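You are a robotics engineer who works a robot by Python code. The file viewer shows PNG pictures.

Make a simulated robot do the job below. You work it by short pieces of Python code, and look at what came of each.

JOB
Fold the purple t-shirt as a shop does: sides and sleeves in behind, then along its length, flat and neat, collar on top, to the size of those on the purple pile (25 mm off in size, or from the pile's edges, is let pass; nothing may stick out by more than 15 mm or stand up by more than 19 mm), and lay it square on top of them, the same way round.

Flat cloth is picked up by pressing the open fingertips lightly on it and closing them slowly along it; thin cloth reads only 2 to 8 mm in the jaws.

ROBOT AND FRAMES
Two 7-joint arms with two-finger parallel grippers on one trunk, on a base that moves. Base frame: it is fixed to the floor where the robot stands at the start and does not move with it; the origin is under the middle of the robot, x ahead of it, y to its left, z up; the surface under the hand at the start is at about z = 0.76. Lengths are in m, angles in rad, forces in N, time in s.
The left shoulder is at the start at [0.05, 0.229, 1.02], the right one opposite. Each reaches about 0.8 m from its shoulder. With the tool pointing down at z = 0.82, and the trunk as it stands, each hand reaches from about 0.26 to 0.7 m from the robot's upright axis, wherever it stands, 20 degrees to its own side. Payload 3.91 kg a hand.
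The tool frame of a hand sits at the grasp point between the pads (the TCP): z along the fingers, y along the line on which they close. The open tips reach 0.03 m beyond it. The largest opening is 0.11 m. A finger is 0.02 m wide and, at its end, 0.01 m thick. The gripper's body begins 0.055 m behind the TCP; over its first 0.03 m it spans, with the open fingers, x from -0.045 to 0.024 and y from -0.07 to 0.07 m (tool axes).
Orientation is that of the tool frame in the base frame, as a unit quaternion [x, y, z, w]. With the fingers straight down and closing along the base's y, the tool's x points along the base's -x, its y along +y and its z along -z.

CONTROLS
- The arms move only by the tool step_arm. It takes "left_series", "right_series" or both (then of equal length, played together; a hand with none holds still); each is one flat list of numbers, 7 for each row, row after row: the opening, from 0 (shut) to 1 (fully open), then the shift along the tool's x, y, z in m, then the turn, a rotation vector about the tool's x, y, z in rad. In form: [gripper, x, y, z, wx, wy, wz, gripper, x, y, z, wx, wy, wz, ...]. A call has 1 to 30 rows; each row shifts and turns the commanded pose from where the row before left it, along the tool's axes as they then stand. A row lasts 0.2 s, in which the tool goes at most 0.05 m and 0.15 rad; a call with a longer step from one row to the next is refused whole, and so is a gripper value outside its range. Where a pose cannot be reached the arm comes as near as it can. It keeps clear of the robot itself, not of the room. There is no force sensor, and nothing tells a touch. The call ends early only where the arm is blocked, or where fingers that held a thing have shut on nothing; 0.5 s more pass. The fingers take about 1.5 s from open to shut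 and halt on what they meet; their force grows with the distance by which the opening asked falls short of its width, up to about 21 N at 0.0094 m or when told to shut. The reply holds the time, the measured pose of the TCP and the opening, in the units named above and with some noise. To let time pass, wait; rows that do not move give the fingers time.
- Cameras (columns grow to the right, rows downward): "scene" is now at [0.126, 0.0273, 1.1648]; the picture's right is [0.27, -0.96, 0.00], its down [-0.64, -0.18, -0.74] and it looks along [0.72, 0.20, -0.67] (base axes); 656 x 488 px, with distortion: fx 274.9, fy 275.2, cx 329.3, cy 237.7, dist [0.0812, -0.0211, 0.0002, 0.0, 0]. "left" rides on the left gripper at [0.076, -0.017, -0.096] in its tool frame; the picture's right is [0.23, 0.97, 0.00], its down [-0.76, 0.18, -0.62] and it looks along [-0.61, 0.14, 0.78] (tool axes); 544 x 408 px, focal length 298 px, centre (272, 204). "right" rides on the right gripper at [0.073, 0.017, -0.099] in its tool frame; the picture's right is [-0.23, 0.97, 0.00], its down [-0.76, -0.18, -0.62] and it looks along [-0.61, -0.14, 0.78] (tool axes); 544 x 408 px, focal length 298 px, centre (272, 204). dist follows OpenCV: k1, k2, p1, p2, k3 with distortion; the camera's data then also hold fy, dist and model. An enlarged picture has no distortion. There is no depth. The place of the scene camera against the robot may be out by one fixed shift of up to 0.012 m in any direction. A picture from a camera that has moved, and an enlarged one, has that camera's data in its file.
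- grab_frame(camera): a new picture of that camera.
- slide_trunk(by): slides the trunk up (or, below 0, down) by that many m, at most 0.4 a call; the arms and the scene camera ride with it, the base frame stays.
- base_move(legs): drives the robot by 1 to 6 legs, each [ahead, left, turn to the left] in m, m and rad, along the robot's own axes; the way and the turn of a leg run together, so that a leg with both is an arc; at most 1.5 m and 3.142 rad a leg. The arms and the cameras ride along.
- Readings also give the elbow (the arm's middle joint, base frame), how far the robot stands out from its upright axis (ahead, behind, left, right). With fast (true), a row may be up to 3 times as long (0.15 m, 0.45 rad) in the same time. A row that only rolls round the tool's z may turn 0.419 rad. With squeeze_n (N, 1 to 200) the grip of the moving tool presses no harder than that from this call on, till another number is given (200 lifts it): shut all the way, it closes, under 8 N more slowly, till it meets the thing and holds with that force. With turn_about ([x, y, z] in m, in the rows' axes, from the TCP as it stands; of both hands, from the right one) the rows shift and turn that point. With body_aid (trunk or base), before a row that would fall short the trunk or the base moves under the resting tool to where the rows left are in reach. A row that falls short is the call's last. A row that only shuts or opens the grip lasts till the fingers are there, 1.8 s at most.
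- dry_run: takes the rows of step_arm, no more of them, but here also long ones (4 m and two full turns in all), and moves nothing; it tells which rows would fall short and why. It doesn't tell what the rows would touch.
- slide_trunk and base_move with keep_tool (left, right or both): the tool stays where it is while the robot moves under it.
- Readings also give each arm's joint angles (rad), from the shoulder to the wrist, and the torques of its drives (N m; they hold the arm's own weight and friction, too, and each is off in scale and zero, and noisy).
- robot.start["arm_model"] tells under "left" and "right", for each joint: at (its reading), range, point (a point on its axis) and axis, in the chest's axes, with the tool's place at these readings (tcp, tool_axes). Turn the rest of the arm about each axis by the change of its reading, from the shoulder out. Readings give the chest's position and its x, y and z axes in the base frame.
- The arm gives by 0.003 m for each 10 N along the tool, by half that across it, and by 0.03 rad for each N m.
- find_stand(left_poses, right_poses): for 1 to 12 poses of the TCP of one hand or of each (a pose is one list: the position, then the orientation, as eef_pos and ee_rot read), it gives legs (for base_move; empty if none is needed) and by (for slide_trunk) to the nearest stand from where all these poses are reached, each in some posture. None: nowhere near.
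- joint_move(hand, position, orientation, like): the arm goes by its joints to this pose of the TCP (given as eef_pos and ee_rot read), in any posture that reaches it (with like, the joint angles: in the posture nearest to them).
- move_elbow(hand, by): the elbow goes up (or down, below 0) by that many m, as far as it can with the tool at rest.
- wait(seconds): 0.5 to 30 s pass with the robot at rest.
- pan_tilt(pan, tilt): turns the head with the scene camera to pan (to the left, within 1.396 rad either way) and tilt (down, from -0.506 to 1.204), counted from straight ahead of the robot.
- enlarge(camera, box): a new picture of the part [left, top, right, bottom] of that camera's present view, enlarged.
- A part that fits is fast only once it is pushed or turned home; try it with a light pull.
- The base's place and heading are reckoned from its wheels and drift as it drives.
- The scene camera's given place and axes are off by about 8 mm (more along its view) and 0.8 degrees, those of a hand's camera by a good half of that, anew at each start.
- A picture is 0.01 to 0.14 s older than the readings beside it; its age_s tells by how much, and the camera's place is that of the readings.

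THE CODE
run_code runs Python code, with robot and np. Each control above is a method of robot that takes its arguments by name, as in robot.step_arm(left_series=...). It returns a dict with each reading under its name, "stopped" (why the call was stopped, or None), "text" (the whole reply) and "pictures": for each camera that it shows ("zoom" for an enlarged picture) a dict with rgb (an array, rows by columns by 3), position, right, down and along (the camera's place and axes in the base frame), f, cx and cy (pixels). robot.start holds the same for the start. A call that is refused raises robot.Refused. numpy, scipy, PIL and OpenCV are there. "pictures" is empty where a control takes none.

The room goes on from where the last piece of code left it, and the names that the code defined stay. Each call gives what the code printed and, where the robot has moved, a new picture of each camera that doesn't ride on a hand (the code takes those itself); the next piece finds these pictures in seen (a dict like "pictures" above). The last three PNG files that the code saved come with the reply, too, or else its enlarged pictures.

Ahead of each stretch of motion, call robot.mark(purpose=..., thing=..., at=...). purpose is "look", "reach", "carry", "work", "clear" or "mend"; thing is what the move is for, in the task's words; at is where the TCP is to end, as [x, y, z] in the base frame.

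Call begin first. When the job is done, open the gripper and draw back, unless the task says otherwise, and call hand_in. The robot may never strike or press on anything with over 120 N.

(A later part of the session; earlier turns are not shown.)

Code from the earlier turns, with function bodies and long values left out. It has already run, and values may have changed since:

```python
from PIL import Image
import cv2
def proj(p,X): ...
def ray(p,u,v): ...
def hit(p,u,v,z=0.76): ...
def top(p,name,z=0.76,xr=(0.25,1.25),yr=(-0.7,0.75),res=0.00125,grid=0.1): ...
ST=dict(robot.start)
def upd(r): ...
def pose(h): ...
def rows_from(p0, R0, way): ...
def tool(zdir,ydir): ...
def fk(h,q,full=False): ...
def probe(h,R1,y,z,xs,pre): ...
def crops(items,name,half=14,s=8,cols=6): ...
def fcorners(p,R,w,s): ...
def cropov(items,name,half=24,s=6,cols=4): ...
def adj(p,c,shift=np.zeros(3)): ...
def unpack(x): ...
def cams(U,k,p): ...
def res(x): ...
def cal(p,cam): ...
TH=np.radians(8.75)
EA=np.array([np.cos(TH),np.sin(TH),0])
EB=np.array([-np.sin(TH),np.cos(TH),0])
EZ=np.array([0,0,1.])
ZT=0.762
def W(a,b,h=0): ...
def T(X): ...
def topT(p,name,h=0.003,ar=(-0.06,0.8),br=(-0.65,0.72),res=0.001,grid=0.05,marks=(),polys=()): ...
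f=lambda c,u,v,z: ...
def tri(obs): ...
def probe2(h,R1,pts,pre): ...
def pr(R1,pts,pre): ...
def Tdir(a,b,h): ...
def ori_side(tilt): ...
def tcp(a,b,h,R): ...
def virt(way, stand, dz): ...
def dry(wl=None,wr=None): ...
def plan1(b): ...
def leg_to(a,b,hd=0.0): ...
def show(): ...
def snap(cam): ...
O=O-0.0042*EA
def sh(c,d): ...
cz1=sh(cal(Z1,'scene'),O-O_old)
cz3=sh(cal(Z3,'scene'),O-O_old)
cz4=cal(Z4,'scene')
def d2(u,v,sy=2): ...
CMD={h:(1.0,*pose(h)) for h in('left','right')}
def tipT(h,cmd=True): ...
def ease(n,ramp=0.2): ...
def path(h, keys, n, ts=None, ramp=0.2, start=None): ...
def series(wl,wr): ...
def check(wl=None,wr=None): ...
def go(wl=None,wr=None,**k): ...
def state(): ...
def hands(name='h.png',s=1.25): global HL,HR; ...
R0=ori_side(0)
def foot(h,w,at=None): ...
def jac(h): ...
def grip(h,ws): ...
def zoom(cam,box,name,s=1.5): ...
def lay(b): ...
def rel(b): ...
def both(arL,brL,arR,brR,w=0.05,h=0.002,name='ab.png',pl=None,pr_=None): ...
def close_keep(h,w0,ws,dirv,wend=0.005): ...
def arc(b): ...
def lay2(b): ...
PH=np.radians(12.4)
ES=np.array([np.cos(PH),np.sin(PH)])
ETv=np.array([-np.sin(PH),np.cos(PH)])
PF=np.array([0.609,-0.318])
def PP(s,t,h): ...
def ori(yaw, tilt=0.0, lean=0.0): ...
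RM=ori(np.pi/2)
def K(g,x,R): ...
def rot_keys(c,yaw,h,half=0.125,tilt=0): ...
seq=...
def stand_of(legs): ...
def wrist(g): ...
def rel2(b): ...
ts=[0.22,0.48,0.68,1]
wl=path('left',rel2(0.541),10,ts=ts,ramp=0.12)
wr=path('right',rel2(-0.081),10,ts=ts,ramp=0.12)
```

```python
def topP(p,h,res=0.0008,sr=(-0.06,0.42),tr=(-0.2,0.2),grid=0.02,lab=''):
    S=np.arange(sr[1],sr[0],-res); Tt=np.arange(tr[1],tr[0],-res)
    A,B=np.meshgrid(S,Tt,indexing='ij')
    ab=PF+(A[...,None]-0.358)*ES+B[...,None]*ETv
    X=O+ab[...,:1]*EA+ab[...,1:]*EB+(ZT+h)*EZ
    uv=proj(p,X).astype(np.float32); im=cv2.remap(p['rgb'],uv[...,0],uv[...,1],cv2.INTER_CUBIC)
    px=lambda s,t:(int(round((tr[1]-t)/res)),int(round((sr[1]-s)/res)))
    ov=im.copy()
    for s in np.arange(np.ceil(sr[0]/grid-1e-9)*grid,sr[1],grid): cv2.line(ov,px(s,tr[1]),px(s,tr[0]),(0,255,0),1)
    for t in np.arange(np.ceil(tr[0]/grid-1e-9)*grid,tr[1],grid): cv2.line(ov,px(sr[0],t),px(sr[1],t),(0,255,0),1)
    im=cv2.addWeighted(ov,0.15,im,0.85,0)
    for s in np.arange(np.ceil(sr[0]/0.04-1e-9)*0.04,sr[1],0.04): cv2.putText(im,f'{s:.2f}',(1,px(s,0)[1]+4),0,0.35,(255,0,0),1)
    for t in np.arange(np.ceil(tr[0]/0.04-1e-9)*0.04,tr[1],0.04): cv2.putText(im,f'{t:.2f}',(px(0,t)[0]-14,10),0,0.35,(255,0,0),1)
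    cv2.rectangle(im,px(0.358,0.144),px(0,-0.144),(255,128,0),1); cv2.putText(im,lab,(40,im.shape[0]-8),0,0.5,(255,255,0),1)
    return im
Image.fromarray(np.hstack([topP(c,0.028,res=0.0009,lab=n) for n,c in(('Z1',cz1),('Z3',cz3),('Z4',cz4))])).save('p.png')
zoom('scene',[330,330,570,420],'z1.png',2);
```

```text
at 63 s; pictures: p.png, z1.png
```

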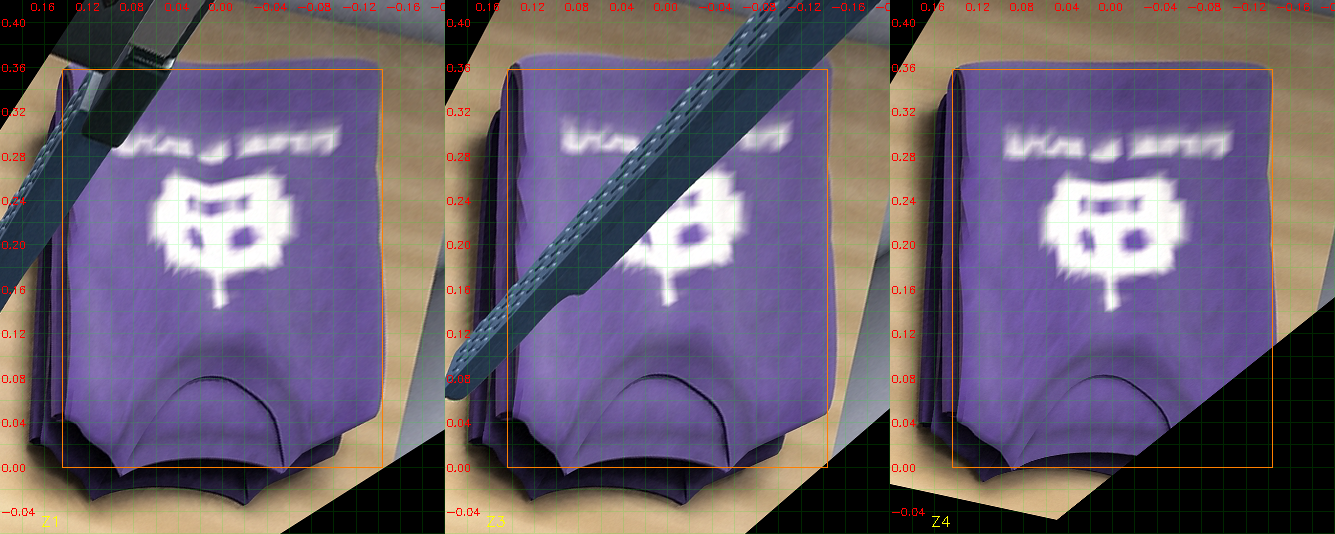

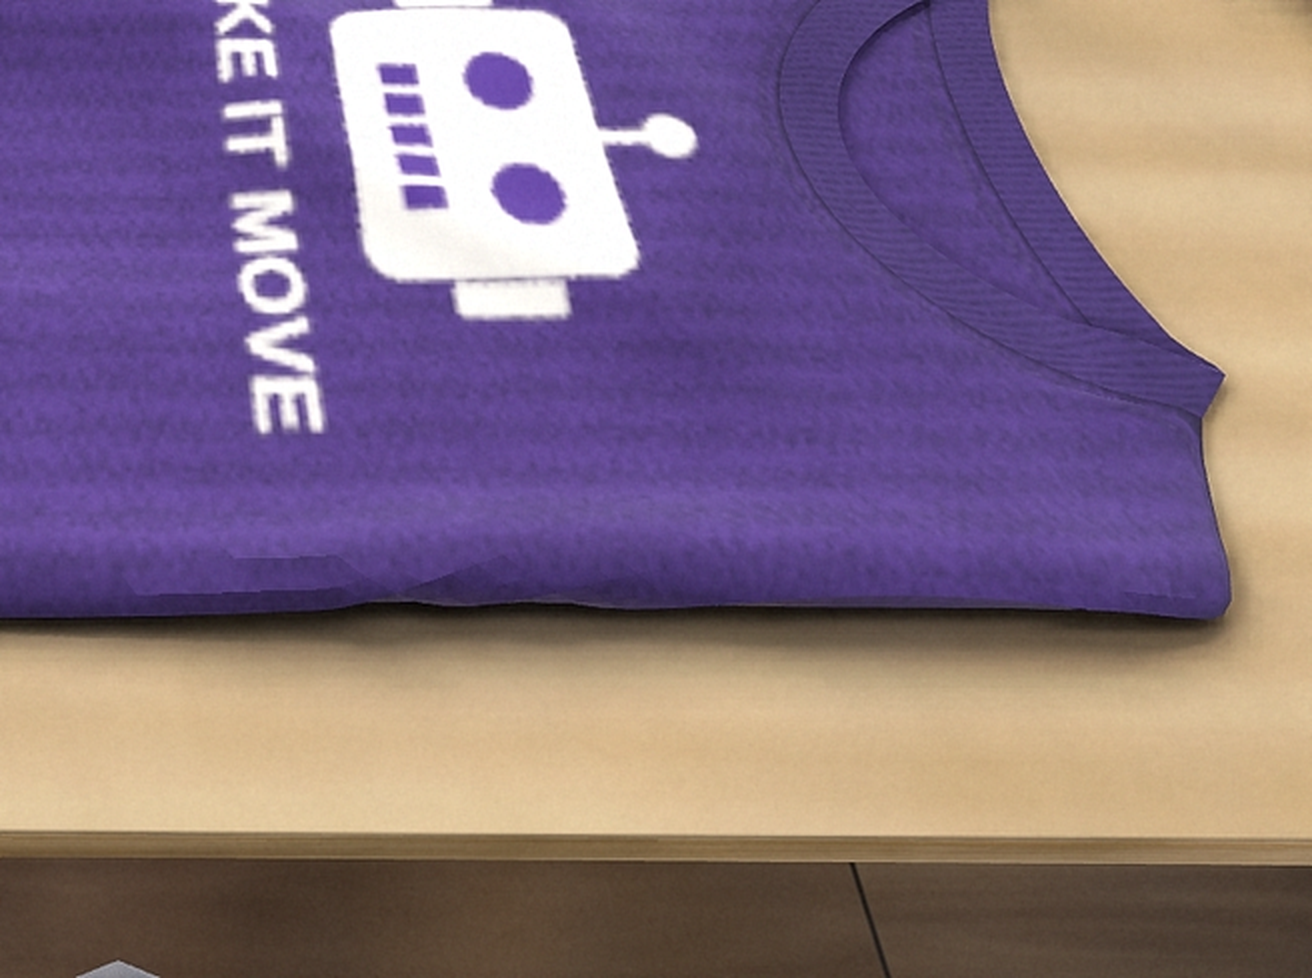

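```python
LOG=[]
_snap=snap
def snap(cam):
    p=_snap(cam); LOG.append((ST['t'],cam,p,O.copy())); return p
wl=path('left',[(0.062,(0.22,0.38,0.075),ori(np.pi/4)),(0.062,(0.072,0.232,0.038),RM)],18)
wr=path('right',[(0.062,(0.335,0.08,0.07),ori(np.pi/4)),(0.062,(0.323,0.232,0.038),RM)],18)
if check(wl,wr):
    robot.mark(purpose="reach",thing="purple t-shirt, both edges at mid-length",at=wr[-1][1].round(3).tolist())
    go(wl,wr); state(); hands(); both((0.0,0.2),(0.11,0.35),(0.2,0.4),(0.11,0.35),w=0.062,h=0.008)
```

```text
left_series 18 max step 0.0281 0.103
right_series 18 max step 0.0212 0.104
every row is in reach
left cmd [0.072 0.232 0.038] meas [0.0724 0.2315 0.0382] dR [ 0.004  0.    -0.003] w 0.0598 q [1.616, 0.204, -1.95, 1.993, 1.456, -1.213, 1.801] tau [11.36, 0.65, 6.2, 0.58, 0.21, -0.06, -0.07]
right cmd [0.323 0.232 0.038] meas [0.3226 0.2321 0.0388] dR [ 0.002  0.002 -0.001] w 0.0623 q [1.491, 0.014, -1.813, 0.881, -1.477, 1.335, -2.274] tau [17.28, 0.06, 4.49, -0.46, 0.07, -0.13, 0.06]
at 67 s; pictures: scene, h.png, ab.png
```

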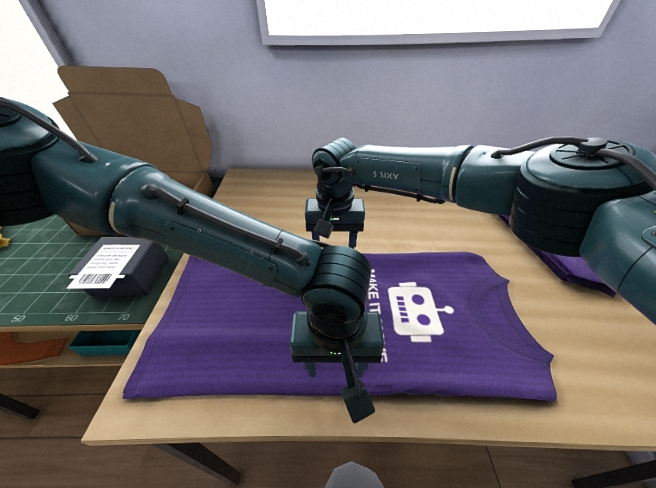

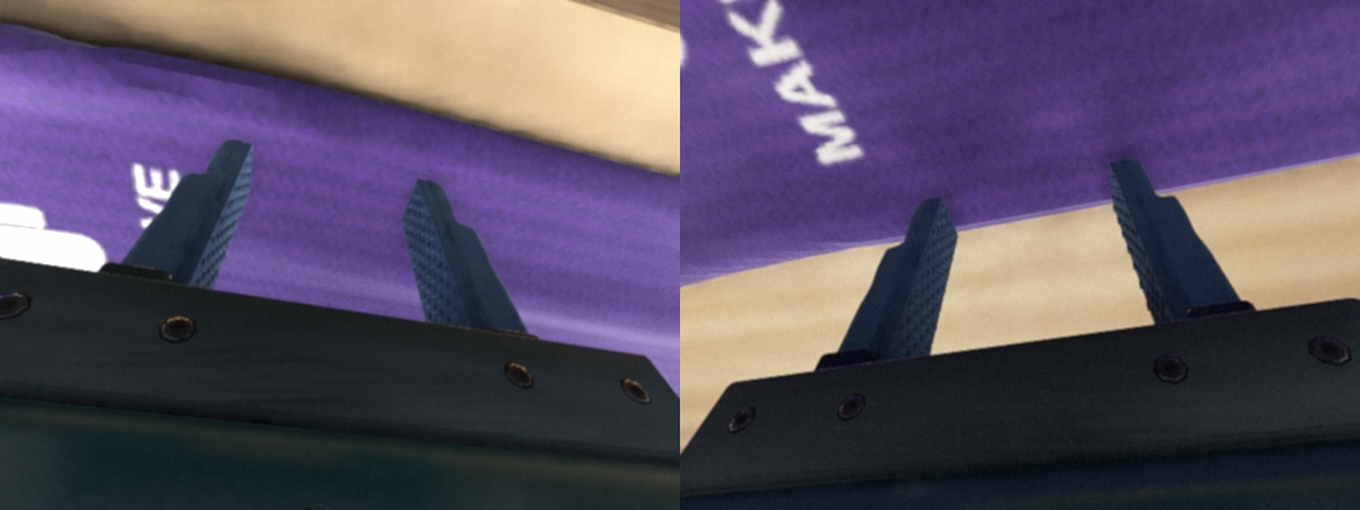

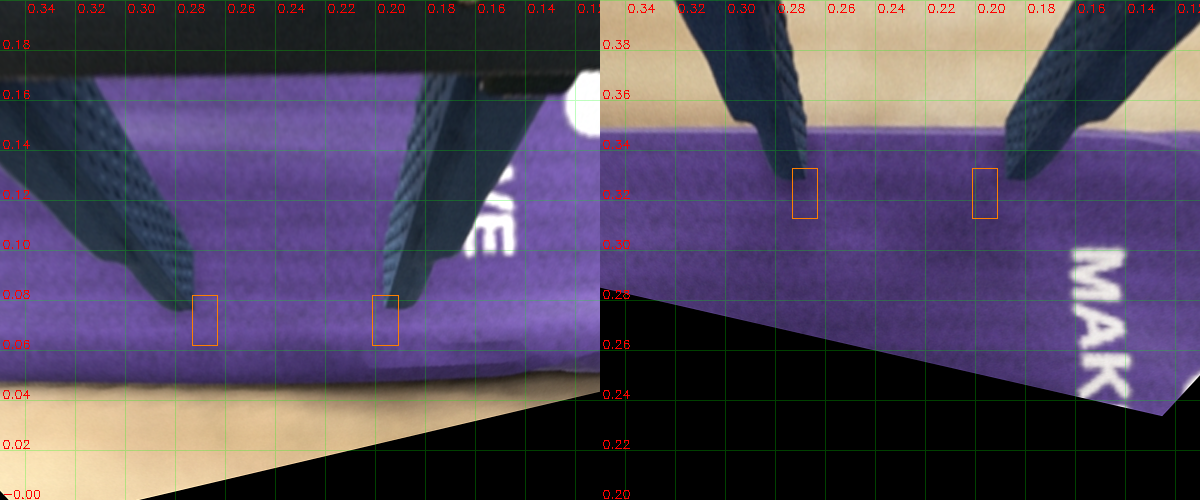

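```python
wl=path('left',[(0.062,(0.069,0.232,0.016),RM),(0.062,(0.069,0.232,0.002),RM)],7,ts=[0.45,1])
wr=path('right',[(0.062,(0.327,0.232,0.016),RM),(0.062,(0.327,0.232,0.002),RM)],7,ts=[0.45,1])
go(wl,wr); state(); hands()
```

```text
left cmd [0.069 0.232 0.002] meas [0.0692 0.2317 0.0045] dR [ 0.004  0.    -0.001] w 0.0598 q [1.546, 0.185, -2.002, 1.957, 1.374, -1.176, 1.815] tau [10.33, 0.48, 4.44, 0.64, 0.06, 0.14, -0.04]
right cmd [0.327 0.232 0.002] meas [0.3265 0.2322 0.0046] dR [ 0.002 -0.004  0.001] w 0.0611 q [1.422, -0.026, -1.831, 0.784, -1.497, 1.285, -2.318] tau [14.91, -0.5, 3.02, -0.57, -0.02, -0.09, 0.0]
at 69 s; pictures: scene, h.png
```

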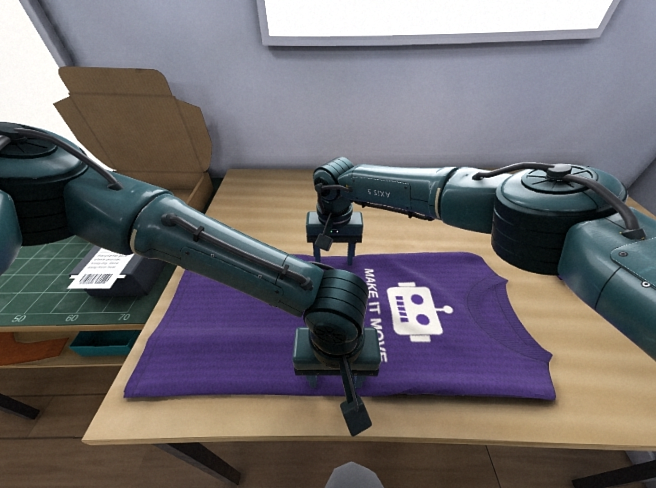

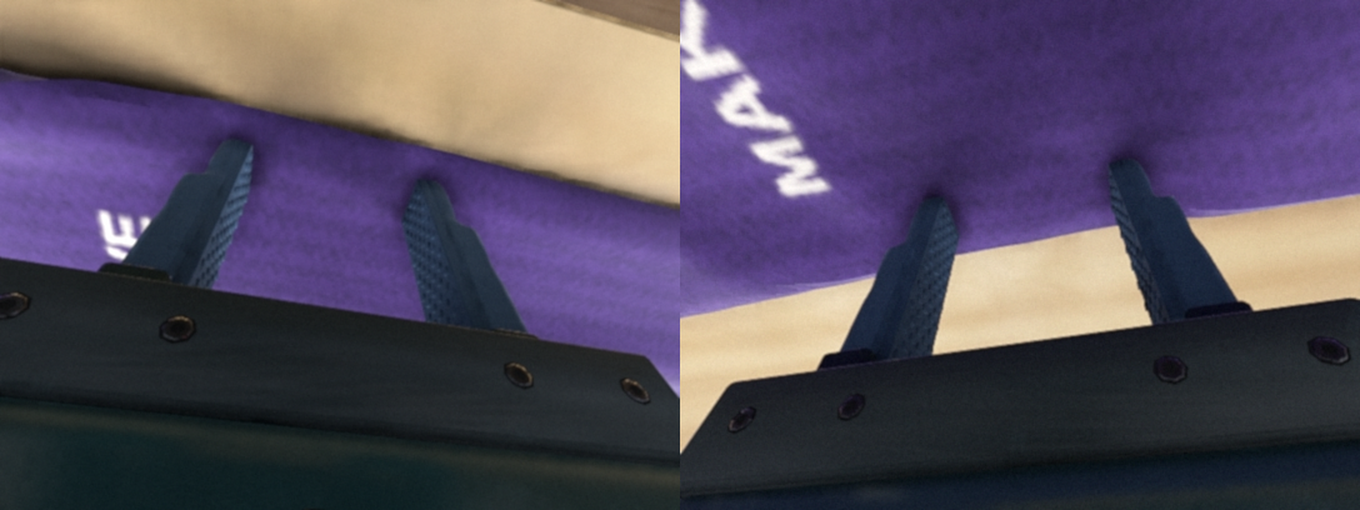

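```python
ws=[0.057,0.053,0.049,0.045,0.041,0.037,0.033,0.029,0.025,0.021,0.017,0.013,0.007,0.0,0.0,0.0]
robot.mark(purpose="reach",thing="purple t-shirt, pinch at mid-length",at=(CMD['right'][1]-0.026*EB).round(3).tolist())
go(close_keep('left',0.061,ws,-EB,0.009),close_keep('right',0.061,ws,-EB,0.009)); state(); hands(); zoom('left',[205,60,345,165],'z1.png');
```

```text
left cmd [0.069 0.206 0.002] meas [0.0695 0.2063 0.0049] dR [ 0.    -0.002  0.003] w 0.0084 q [1.527, 0.108, -1.974, 1.887, 1.393, -1.199, 1.817] tau [9.9, -0.04, 4.64, 0.49, -0.02, 0.45, -0.02]
right cmd [0.327 0.206 0.002] meas [0.3268 0.2067 0.0048] dR [-0.002 -0.002  0.003] w 0.0071 q [1.433, 0.059, -1.831, 0.874, -1.503, 1.274, -2.316] tau [14.5, 0.14, 2.55, -0.48, -0.06, 0.07, 0.01]
at 73 s; pictures: scene, h.png, z1.png
```

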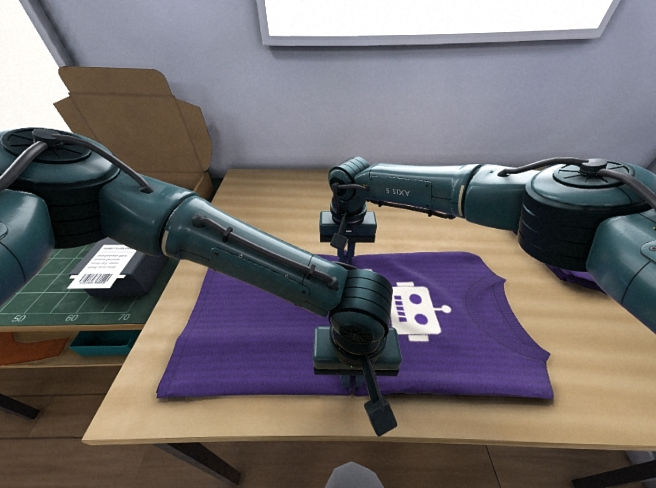

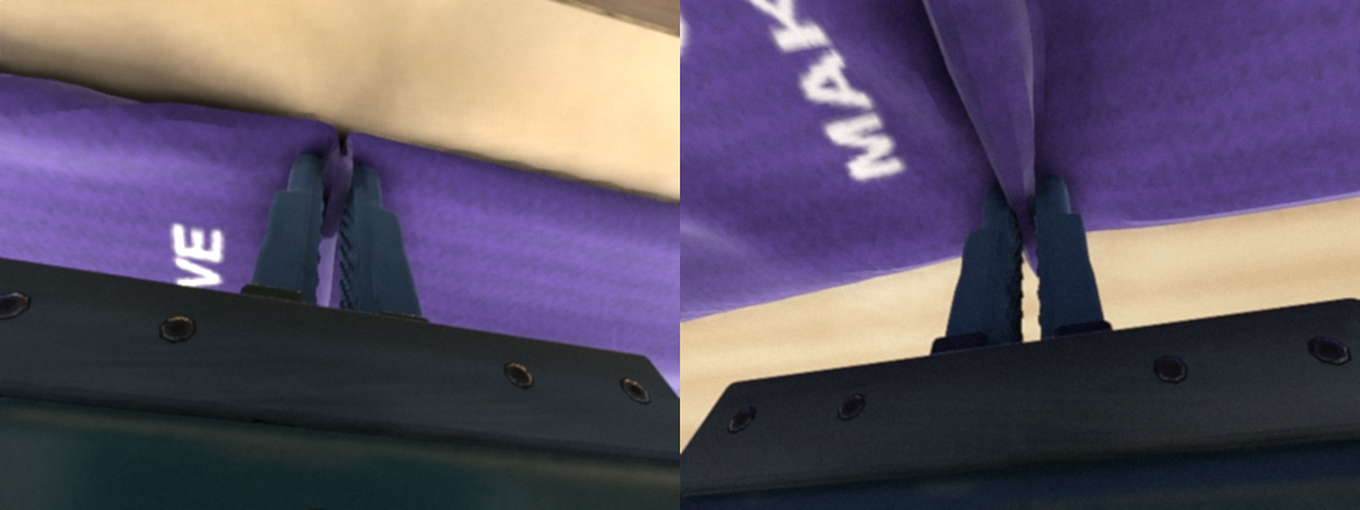

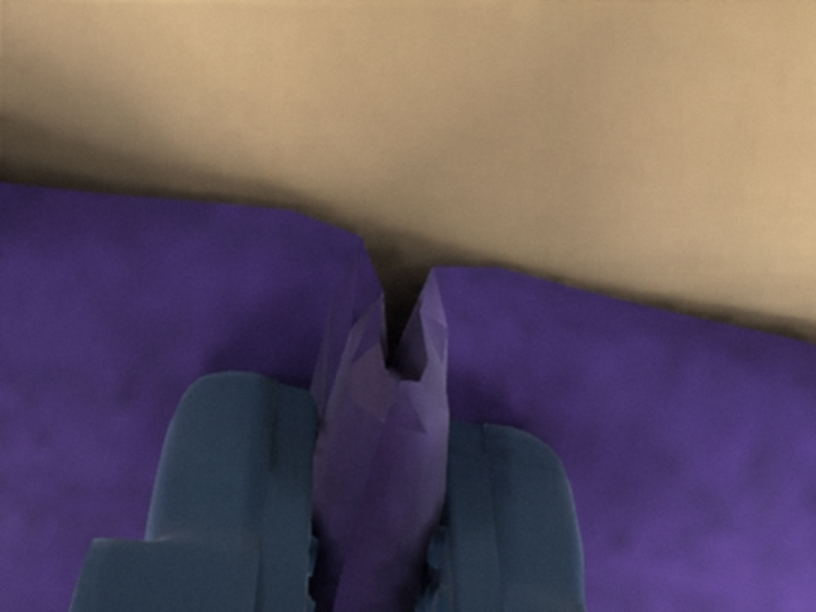

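```python
def up(a): return [(0,(a,0.196,0.025),RM),(0,(a,0.125,0.105),RM),(0,(a,0.06,0.19),RM)]
wl=path('left',up(0.069),15); wr=path('right',up(0.328),15)
print(dry([wl[7],wl[-1],K(0,(0.069,0.04,0.28),RM),K(0,(0.069,0.04,0.375),RM)],[wr[7],wr[-1],K(0,(0.328,0.04,0.28),RM),K(0,(0.328,0.04,0.375),RM)]))
if check(wl,wr):
    robot.mark(purpose="work",thing="purple t-shirt, fold in half along its length",at=tcp(0.328,0.04,0.375,RM).round(3).tolist())
    go(wl,wr); state(); hands(); zoom('scene',[230,200,600,460],'z1.png',2);
```

```text
left hand would fall short: row 4 (row 4: the arm would meet the robot's body; short by 0.007 m and 0.0 rad; no clear posture reaches the last pose from here; it does with the base -0.071 m ahead and -0.071 to the left; it does with the tool turned by [-0.262, -0.035, 0.0] rad about the base axes; with body_aid the robot looks for a place from which the rows are in reach)
left_series 15 max step 0.0189 0.0
right_series 15 max step 0.0189 0.0
every row is in reach
left cmd [0.069 0.06  0.19 ] meas [0.0692 0.0602 0.1901] dR [ 0.    -0.004 -0.001] w 0.0084 q [1.791, -0.284, -1.588, 1.45, 1.785, -1.52, 1.724] tau [11.2, 2.64, 6.66, -0.93, 0.09, 0.03, -0.02]
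right cmd [0.328 0.06  0.19 ] meas [0.3266 0.0599 0.1895] dR [-0.004 -0.     0.003] w 0.0068 q [1.777, 0.496, -1.756, 1.229, -1.37, 1.548, -2.424] tau [17.34, -0.31, 5.5, -1.14, 0.01, -0.01, 0.05]
at 76 s; pictures: scene, h.png, z1.png
```

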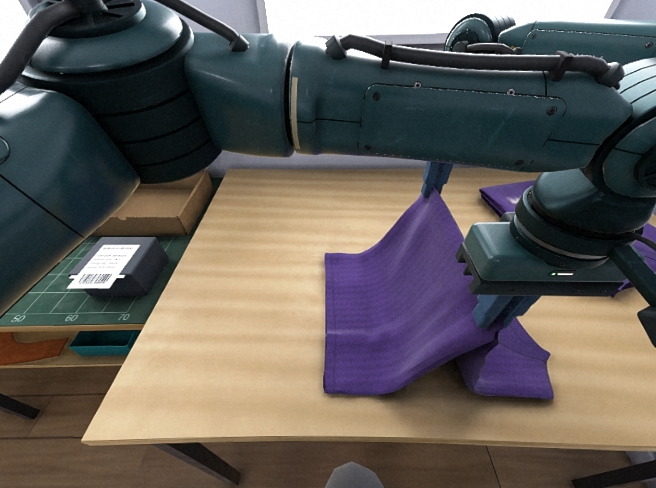

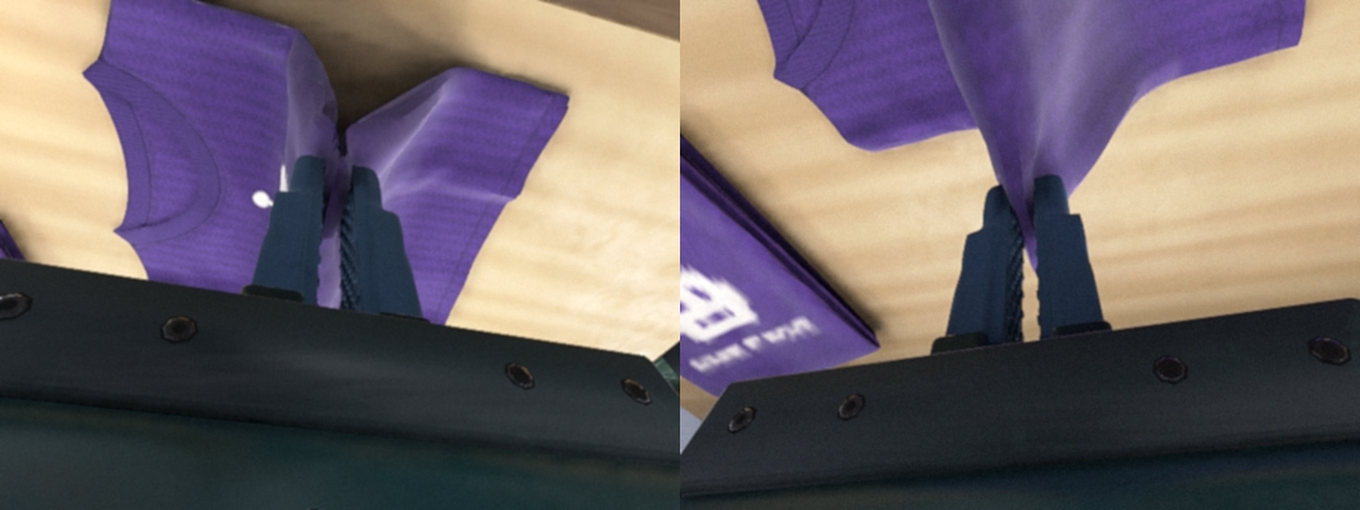

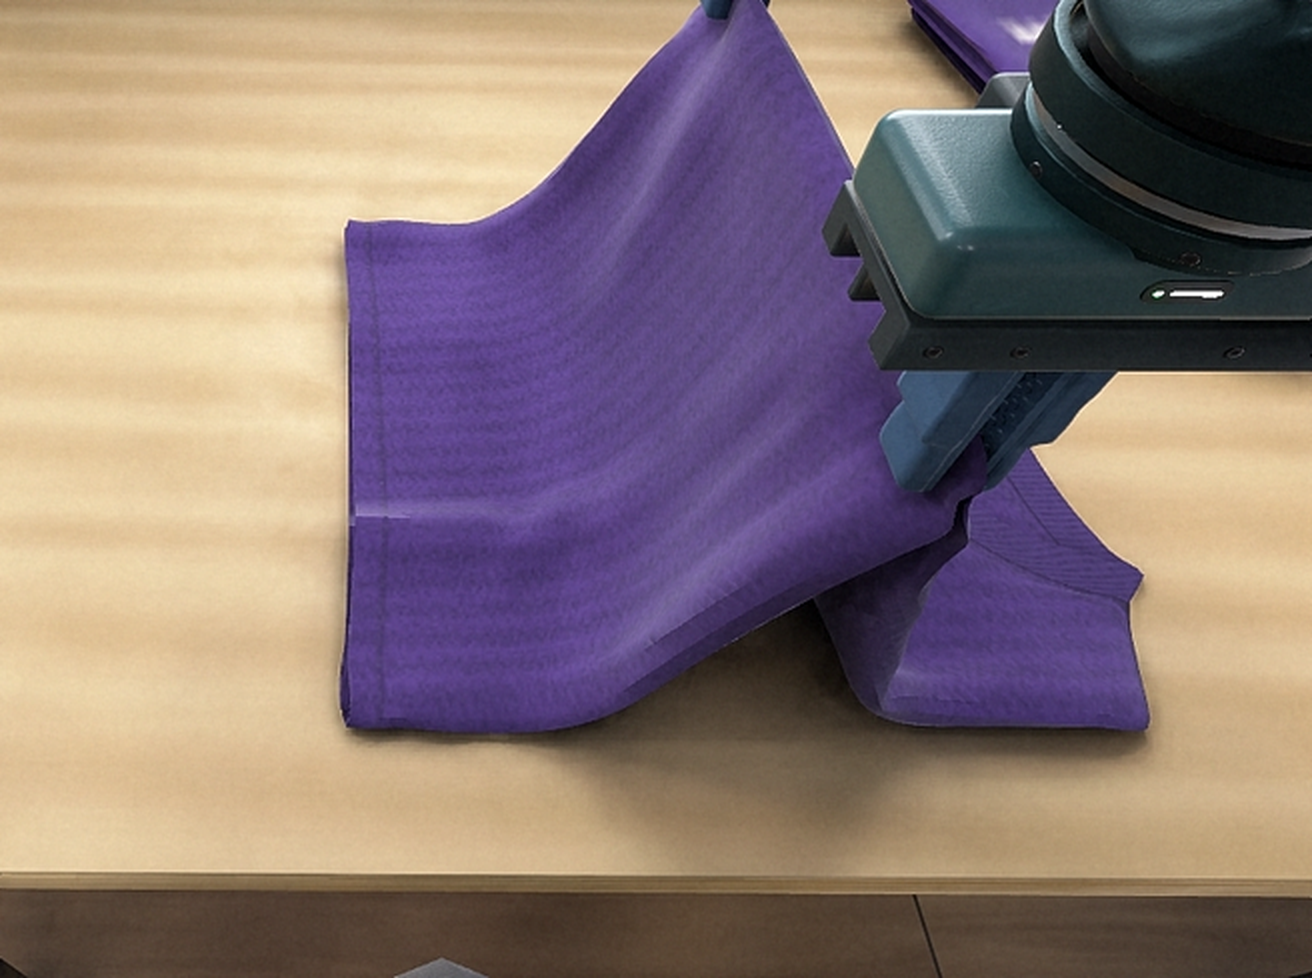

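```python
def up2(a): return [(0,(a+0.008,0.05,0.27),RM),(0,(a+0.022,0.065,0.365),RM)]
wl=path('left',up2(0.069),13); wr=path('right',up2(0.328),13)
if check(wl,wr):
    go(wl,wr); state(); hands(); zoom('scene',[330,130,656,430],'z1.png',1.8);
```

```text
left_series 13 max step 0.0162 0.0
right_series 13 max step 0.0162 0.0
every row is in reach
left cmd [0.091 0.065 0.365] meas [0.0908 0.0656 0.3651] dR [ 0.    -0.004  0.003] w 0.0084 q [2.149, -0.295, -1.436, 1.119, 2.089, -1.761, 1.497] tau [10.53, 5.58, 5.39, -2.3, 0.1, 0.05, 0.0]
right cmd [0.35  0.065 0.365] meas [0.3493 0.0648 0.3647] dR [-0.004  0.004  0.003] w 0.0068 q [2.002, 0.241, -1.67, 0.686, -1.297, 1.895, -2.667] tau [17.57, 0.58, 3.31, -1.04, 0.04, -0.21, 0.05]
at 80 s; pictures: scene, h.png, z1.png
```

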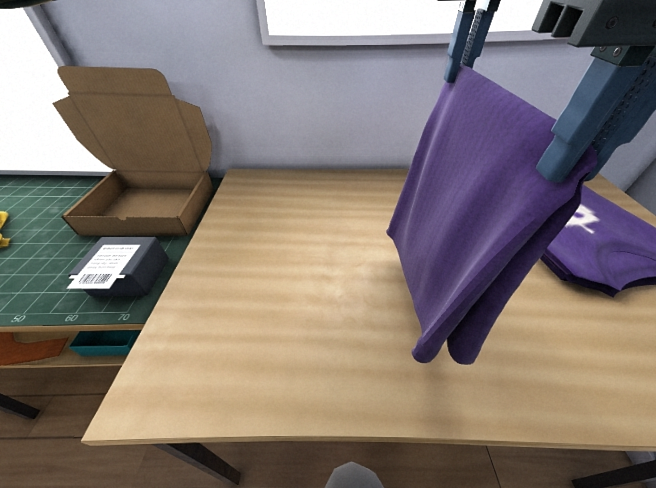

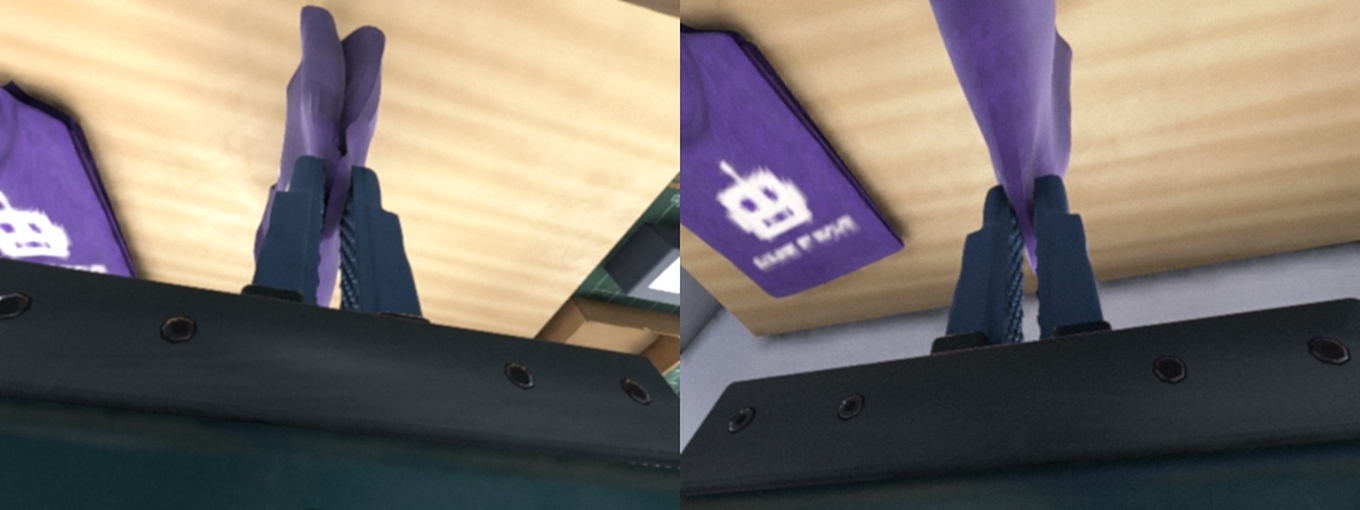

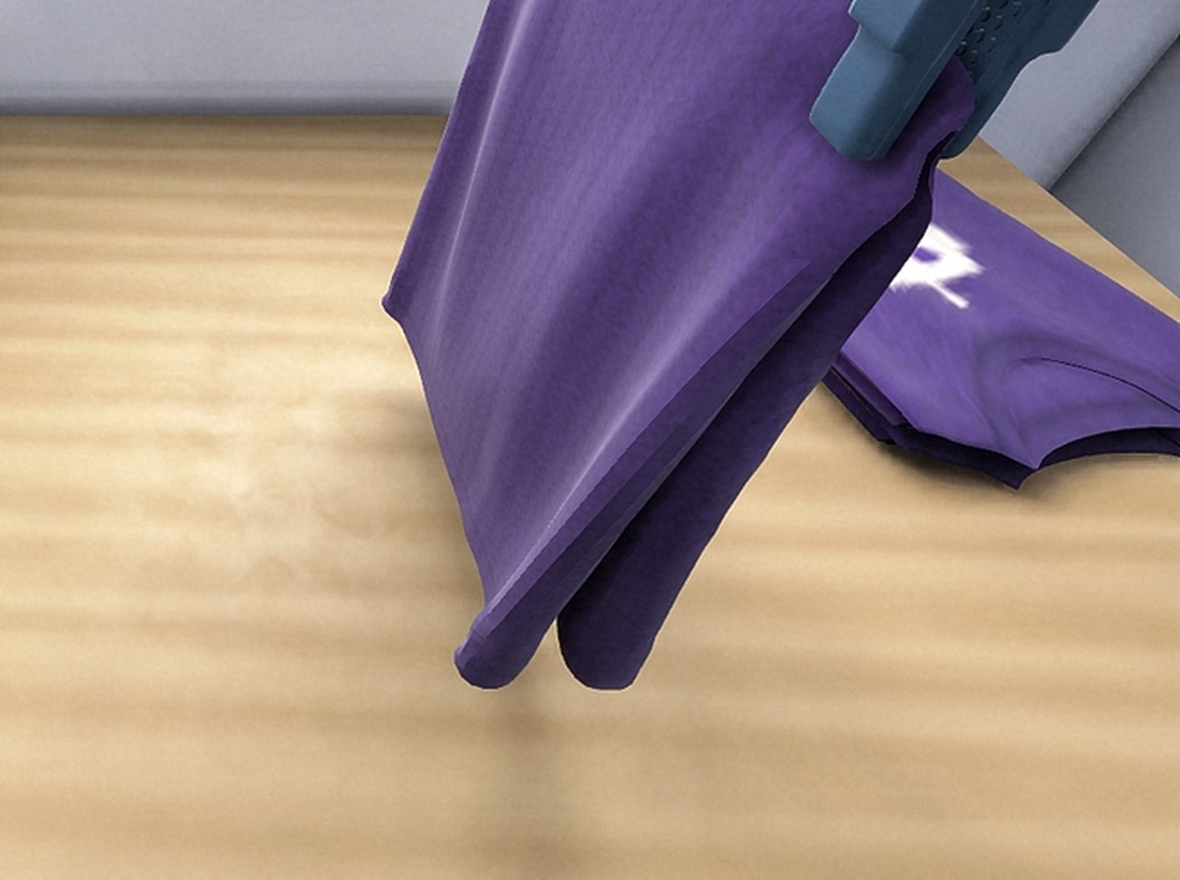

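```python
zr=zoom('right',[0,10,320,250],'z1.png')
Image.fromarray(np.hstack([topP(cal(zr,'right'),0.028,res=0.0008),topP(cal(HL,'left'),0.028,res=0.0008)])).save('p.png')
HALF=0.129
def layplan(sg,tl,yw,ln,send=0.33):
    ks=[]
    for s_,h_,f in [(-0.07,0.365,0.0),(0.0,0.315,0.2),(0.10,0.24,0.5),(0.22,0.145,0.85),(send,0.055,1.0)]:
        R=ori(PH+(yw-PH)*f,tl*f,ln*(0.5+0.5*f)); ks.append((0,PP(s_,sg*HALF,h_),R))
    return ks
def reach(k,st,zs,sg):
    w=wrist(K(*k)); c,s=np.cos(st[2]),np.sin(st[2]); S=np.array([st[0]+0.05*c-sg*0.229*s,st[1]+0.05*s+sg*0.229*c,zs-ZT]); return round(float(np.linalg.norm(w-S)),3)
for st in [(-0.15,-0.10,0),(-0.15,-0.10,-0.05),(-0.15,-0.10,-0.1)]:
  for zs in (1.12,1.05):
    for tl in(0.6,0.7,0.8):
        print(st,zs,tl,[reach(k,st,zs,1) for k in layplan(1,tl,0.0,-0.15)],[reach(k,st,zs,-1) for k in layplan(-1,tl,0.1,-0.05)])
```

```text
(-0.15, -0.1, 0) 1.12 0.6 [0.526, 0.518, 0.518, 0.546, 0.62] [0.439, 0.443, 0.463, 0.516, 0.61]
(-0.15, -0.1, 0) 1.12 0.7 [0.526, 0.516, 0.511, 0.534, 0.608] [0.439, 0.44, 0.453, 0.502, 0.596]
(-0.15, -0.1, 0) 1.12 0.8 [0.526, 0.514, 0.504, 0.524, 0.598] [0.439, 0.437, 0.444, 0.489, 0.585]
(-0.15, -0.1, 0) 1.05 0.6 [0.559, 0.546, 0.535, 0.548, 0.609] [0.479, 0.475, 0.481, 0.518, 0.6]
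(-0.15, -0.1, 0) 1.05 0.7 [0.559, 0.544, 0.528, 0.535, 0.596] [0.479, 0.472, 0.472, 0.503, 0.584]
(-0.15, -0.1, 0) 1.05 0.8 [0.559, 0.542, 0.52, 0.523, 0.584] [0.479, 0.469, 0.462, 0.488, 0.571]
(-0.15, -0.1, -0.05) 1.12 0.6 [0.518, 0.51, 0.508, 0.535, 0.608] [0.447, 0.452, 0.472, 0.526, 0.62]
(-0.15, -0.1, -0.05) 1.12 0.7 [0.518, 0.508, 0.501, 0.524, 0.597] [0.447, 0.448, 0.463, 0.512, 0.607]
(-0.15, -0.1, -0.05) 1.12 0.8 [0.518, 0.505, 0.495, 0.513, 0.587] [0.447, 0.445, 0.454, 0.499, 0.596]
(-0.15, -0.1, -0.05) 1.05 0.6 [0.552, 0.538, 0.525, 0.537, 0.598] [0.486, 0.483, 0.491, 0.528, 0.611]
(-0.15, -0.1, -0.05) 1.05 0.7 [0.552, 0.536, 0.518, 0.524, 0.585] [0.486, 0.48, 0.481, 0.513, 0.595]
(-0.15, -0.1, -0.05) 1.05 0.8 [0.552, 0.534, 0.511, 0.512, 0.573] [0.486, 0.477, 0.472, 0.498, 0.582]
(-0.15, -0.1, -0.1) 1.12 0.6 [0.51, 0.501, 0.498, 0.524, 0.597] [0.455, 0.461, 0.482, 0.537, 0.631]
(-0.15, -0.1, -0.1) 1.12 0.7 [0.51, 0.499, 0.491, 0.513, 0.586] [0.455, 0.457, 0.473, 0.523, 0.618]
(-0.15, -0.1, -0.1) 1.12 0.8 [0.51, 0.497, 0.485, 0.502, 0.576] [0.455, 0.454, 0.463, 0.51, 0.606]
(-0.15, -0.1, -0.1) 1.05 0.6 [0.545, 0.529, 0.516, 0.526, 0.587] [0.493, 0.492, 0.5, 0.539, 0.622]
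(-0.15, -0.1, -0.1) 1.05 0.7 [0.545, 0.527, 0.508, 0.513, 0.573] [0.493, 0.488, 0.491, 0.524, 0.606]
(-0.15, -0.1, -0.1) 1.05 0.8 [0.545, 0.525, 0.502, 0.501, 0.562] [0.493, 0.485, 0.481, 0.509, 0.593]
at 80 s; pictures: z1.png, p.png
```

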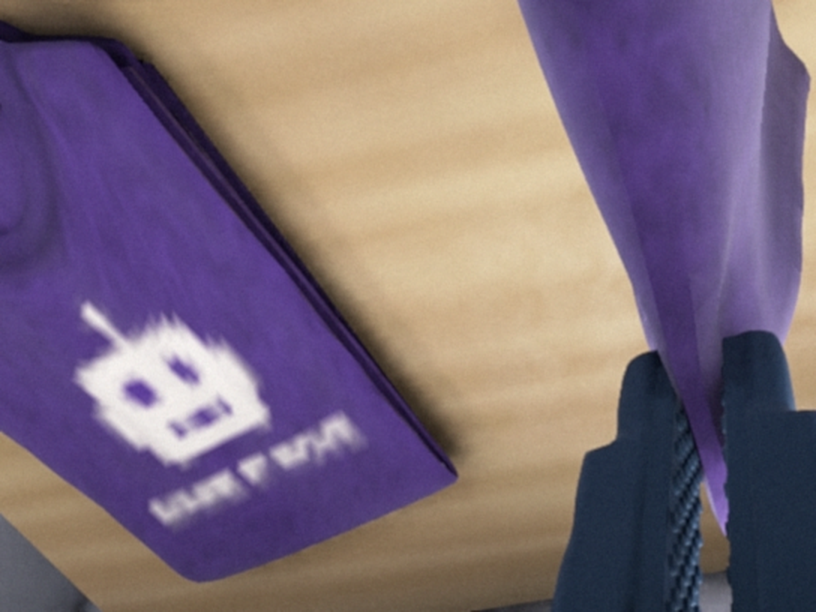

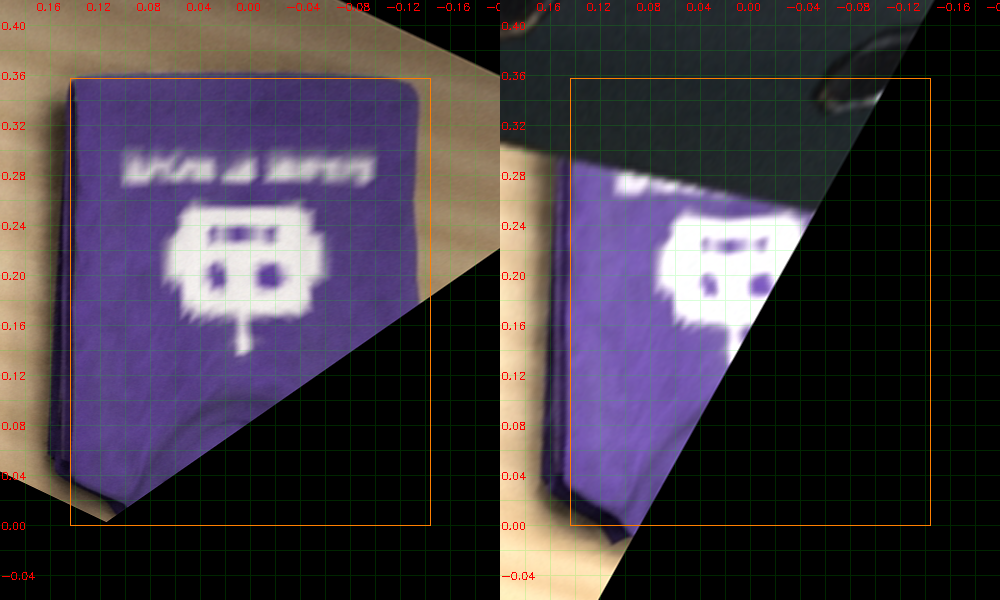

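```python
STAND=(-0.15,-0.10,-0.03)
HALF=0.1295
def pair(c,yaw,RL,RR,h):
    l=np.array([-np.sin(yaw),np.cos(yaw)]); c=np.array(c)
    return K(0,(*(c+HALF*l),h),RL),K(0,(*(c-HALF*l),h),RR)
c_end=np.array(PP(-0.08,0,0)[:2])
eL,eR=pair(c_end,PH,ori(PH,0,-0.08),ori(PH,0,0),0.365)
vL=virt([eL],STAND,0)[0]; vR=virt([eR],STAND,0)[0]
tl_=T(vL[1]+vL[2].apply([0,0,0.03])); tr_=T(vR[1]+vR[2].apply([0,0,0.03])); print(tl_,tr_)
c1=(tl_+tr_)[:2]/2; d_=tl_-tr_; y1=np.arctan2(-d_[0],d_[1])
c0=(tipT('left')+tipT('right'))[:2]/2
n=22; s=ease(n,0.3); wl=[];wr=[]
for u in s:
    yw=np.pi/2+(y1-np.pi/2)*u; c=c0+(c1-c0)*np.array([u**1.3,u**1.6])
    a,b=pair(c,yw,ori(yw,0,-0.08*u),ori(yw,0,0),0.365); wl.append(a); wr.append(b)
check(wl,wr)
for dz in(0,-0.07):
    print(dz,dry([wl[7],wl[14],wl[-1]]+virt([K(*k) for k in layplan(1,0.7,0.0,-0.15)[1:]],STAND,dz),[wr[7],wr[14],wr[-1]]+virt([K(*k) for k in layplan(-1,0.7,0.1,-0.05)[1:]],STAND,dz)))
```

```text
[0.0665335  0.05881443 0.365     ] [ 0.13028597 -0.19221669  0.365     ]
left_series 22 max step 0.0061 0.077
right_series 22 max step 0.023 0.077
every row is in reach
0 every row is in reach
-0.07 every row is in reach
at 80 s; pictures: scene
```

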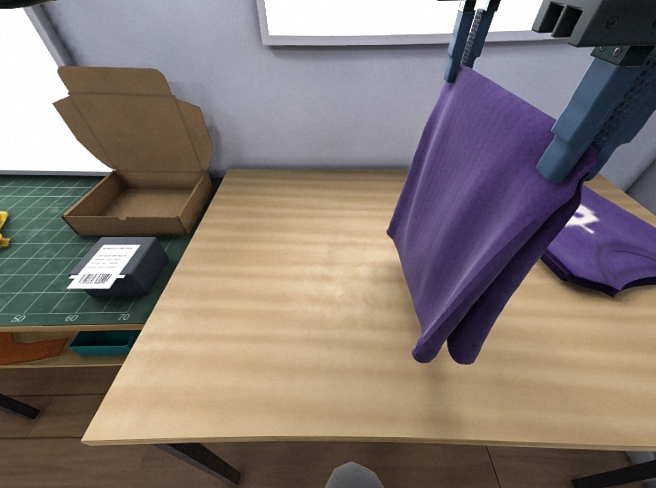

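```python
robot.mark(purpose="carry",thing="purple t-shirt, onto the purple pile",at=tcp(*PP(0.33,-HALF,0.055),ori(0.1,0.7,-0.05)).round(3).tolist())
go(wl,wr); state(); hands()
```

```text
left cmd [0.0665 0.0588 0.365 ] meas [0.0666 0.0594 0.3647] dR [ 0.     0.001 -0.003] w 0.0077 q [2.07, -0.265, -1.306, 1.26, 1.977, -1.744, 0.319] tau [11.38, 4.86, 6.01, -2.18, 0.13, -0.22, -0.1]
right cmd [ 0.1303 -0.1922  0.365 ] meas [ 0.1287 -0.1925  0.3635] dR [ 0.  0. -0.] w 0.0065 q [2.63, 1.257, -2.117, 1.672, -1.215, 2.011, -1.408] tau [9.31, -8.06, 5.03, -1.97, -0.3, 0.01, 0.05]
at 86 s; pictures: scene, h.png
```

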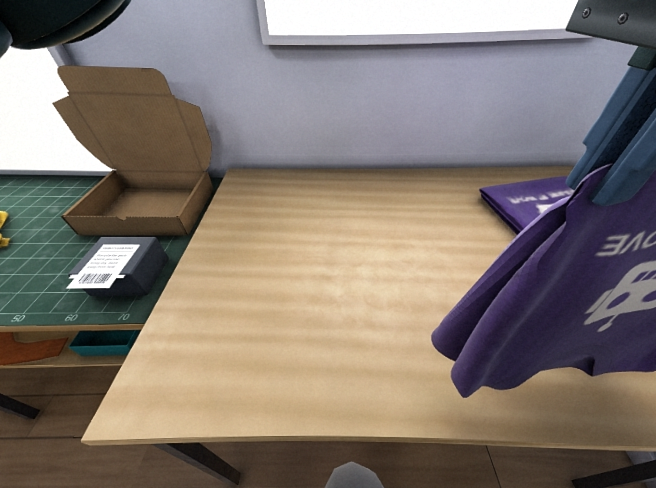

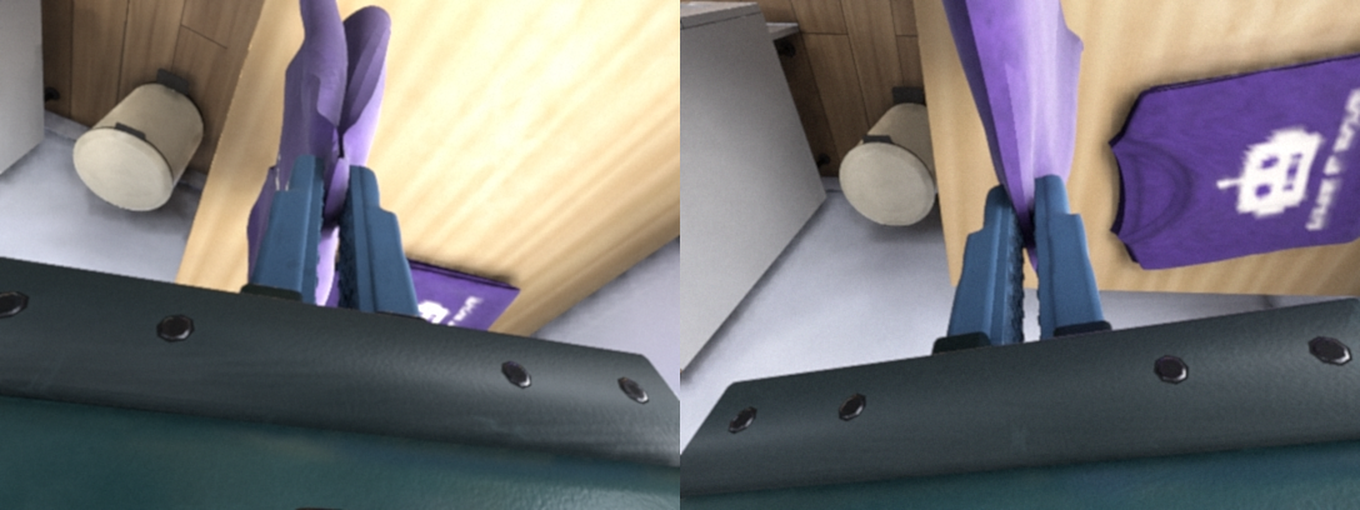

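```python
cl=cal(HL,'left'); cr=cal(HR,'right')
zl=zoom('left',[0,20,240,200],'z1.png')
g=lambda c,u,v,z:T(hit(c,u/1.25,v/1.25,z))[:2].round(3)
for z in(0.0,0.03): print('pedal',z,g(cl,158,69,z),g(cl,192,80,z),g(cr,891-680,88,z),g(cr,924-680,86,z))
print('bin foot',g(cl,160,84,0.01),g(cl,203,118,0.01),g(cl,190,97,.01))
print('cab foot',g(cl,52,93,0.0),g(cr,787-680,48,0),g(cr,823-680,160,0),g(cr,825-680,196,0.05))
X,e=tri([(cl,np.array([158,69])/1.25),(cr,np.array([891-680,88])/1.25)]); print(T(X),X[2],e)
print(ST['right_elbow'],T(ST['right_elbow']),ST['stands out'])
Image.fromarray(np.hstack([topP(cr,0.028,res=0.0008),topP(cr,0.018,res=0.0008)])).save('p.png')
```

```text
pedal 0.0 [-0.311 -0.476] [-0.209 -0.459] [-0.291 -0.451] [-0.185 -0.443]
pedal 0.03 [-0.303 -0.461] [-0.203 -0.445] [-0.281 -0.443] [-0.177 -0.435]
bin foot [-0.295 -0.515] [-0.146 -0.562] [-0.201 -0.511]
cab foot [-0.61  -0.716] [-0.581 -0.345] [-0.583 -0.702] [-0.591 -0.821]
[-0.27881883 -0.43561977 -0.68917838] 0.07282161912962921 [array([3.6, 0.4]), array([-3.1,  1. ])]
[0.3282, -0.39, 1.212] [-0.12535419 -0.28226733  0.45      ] [0.43, 0.3, 0.3, 0.58]
at 86 s; pictures: z1.png, p.png
```

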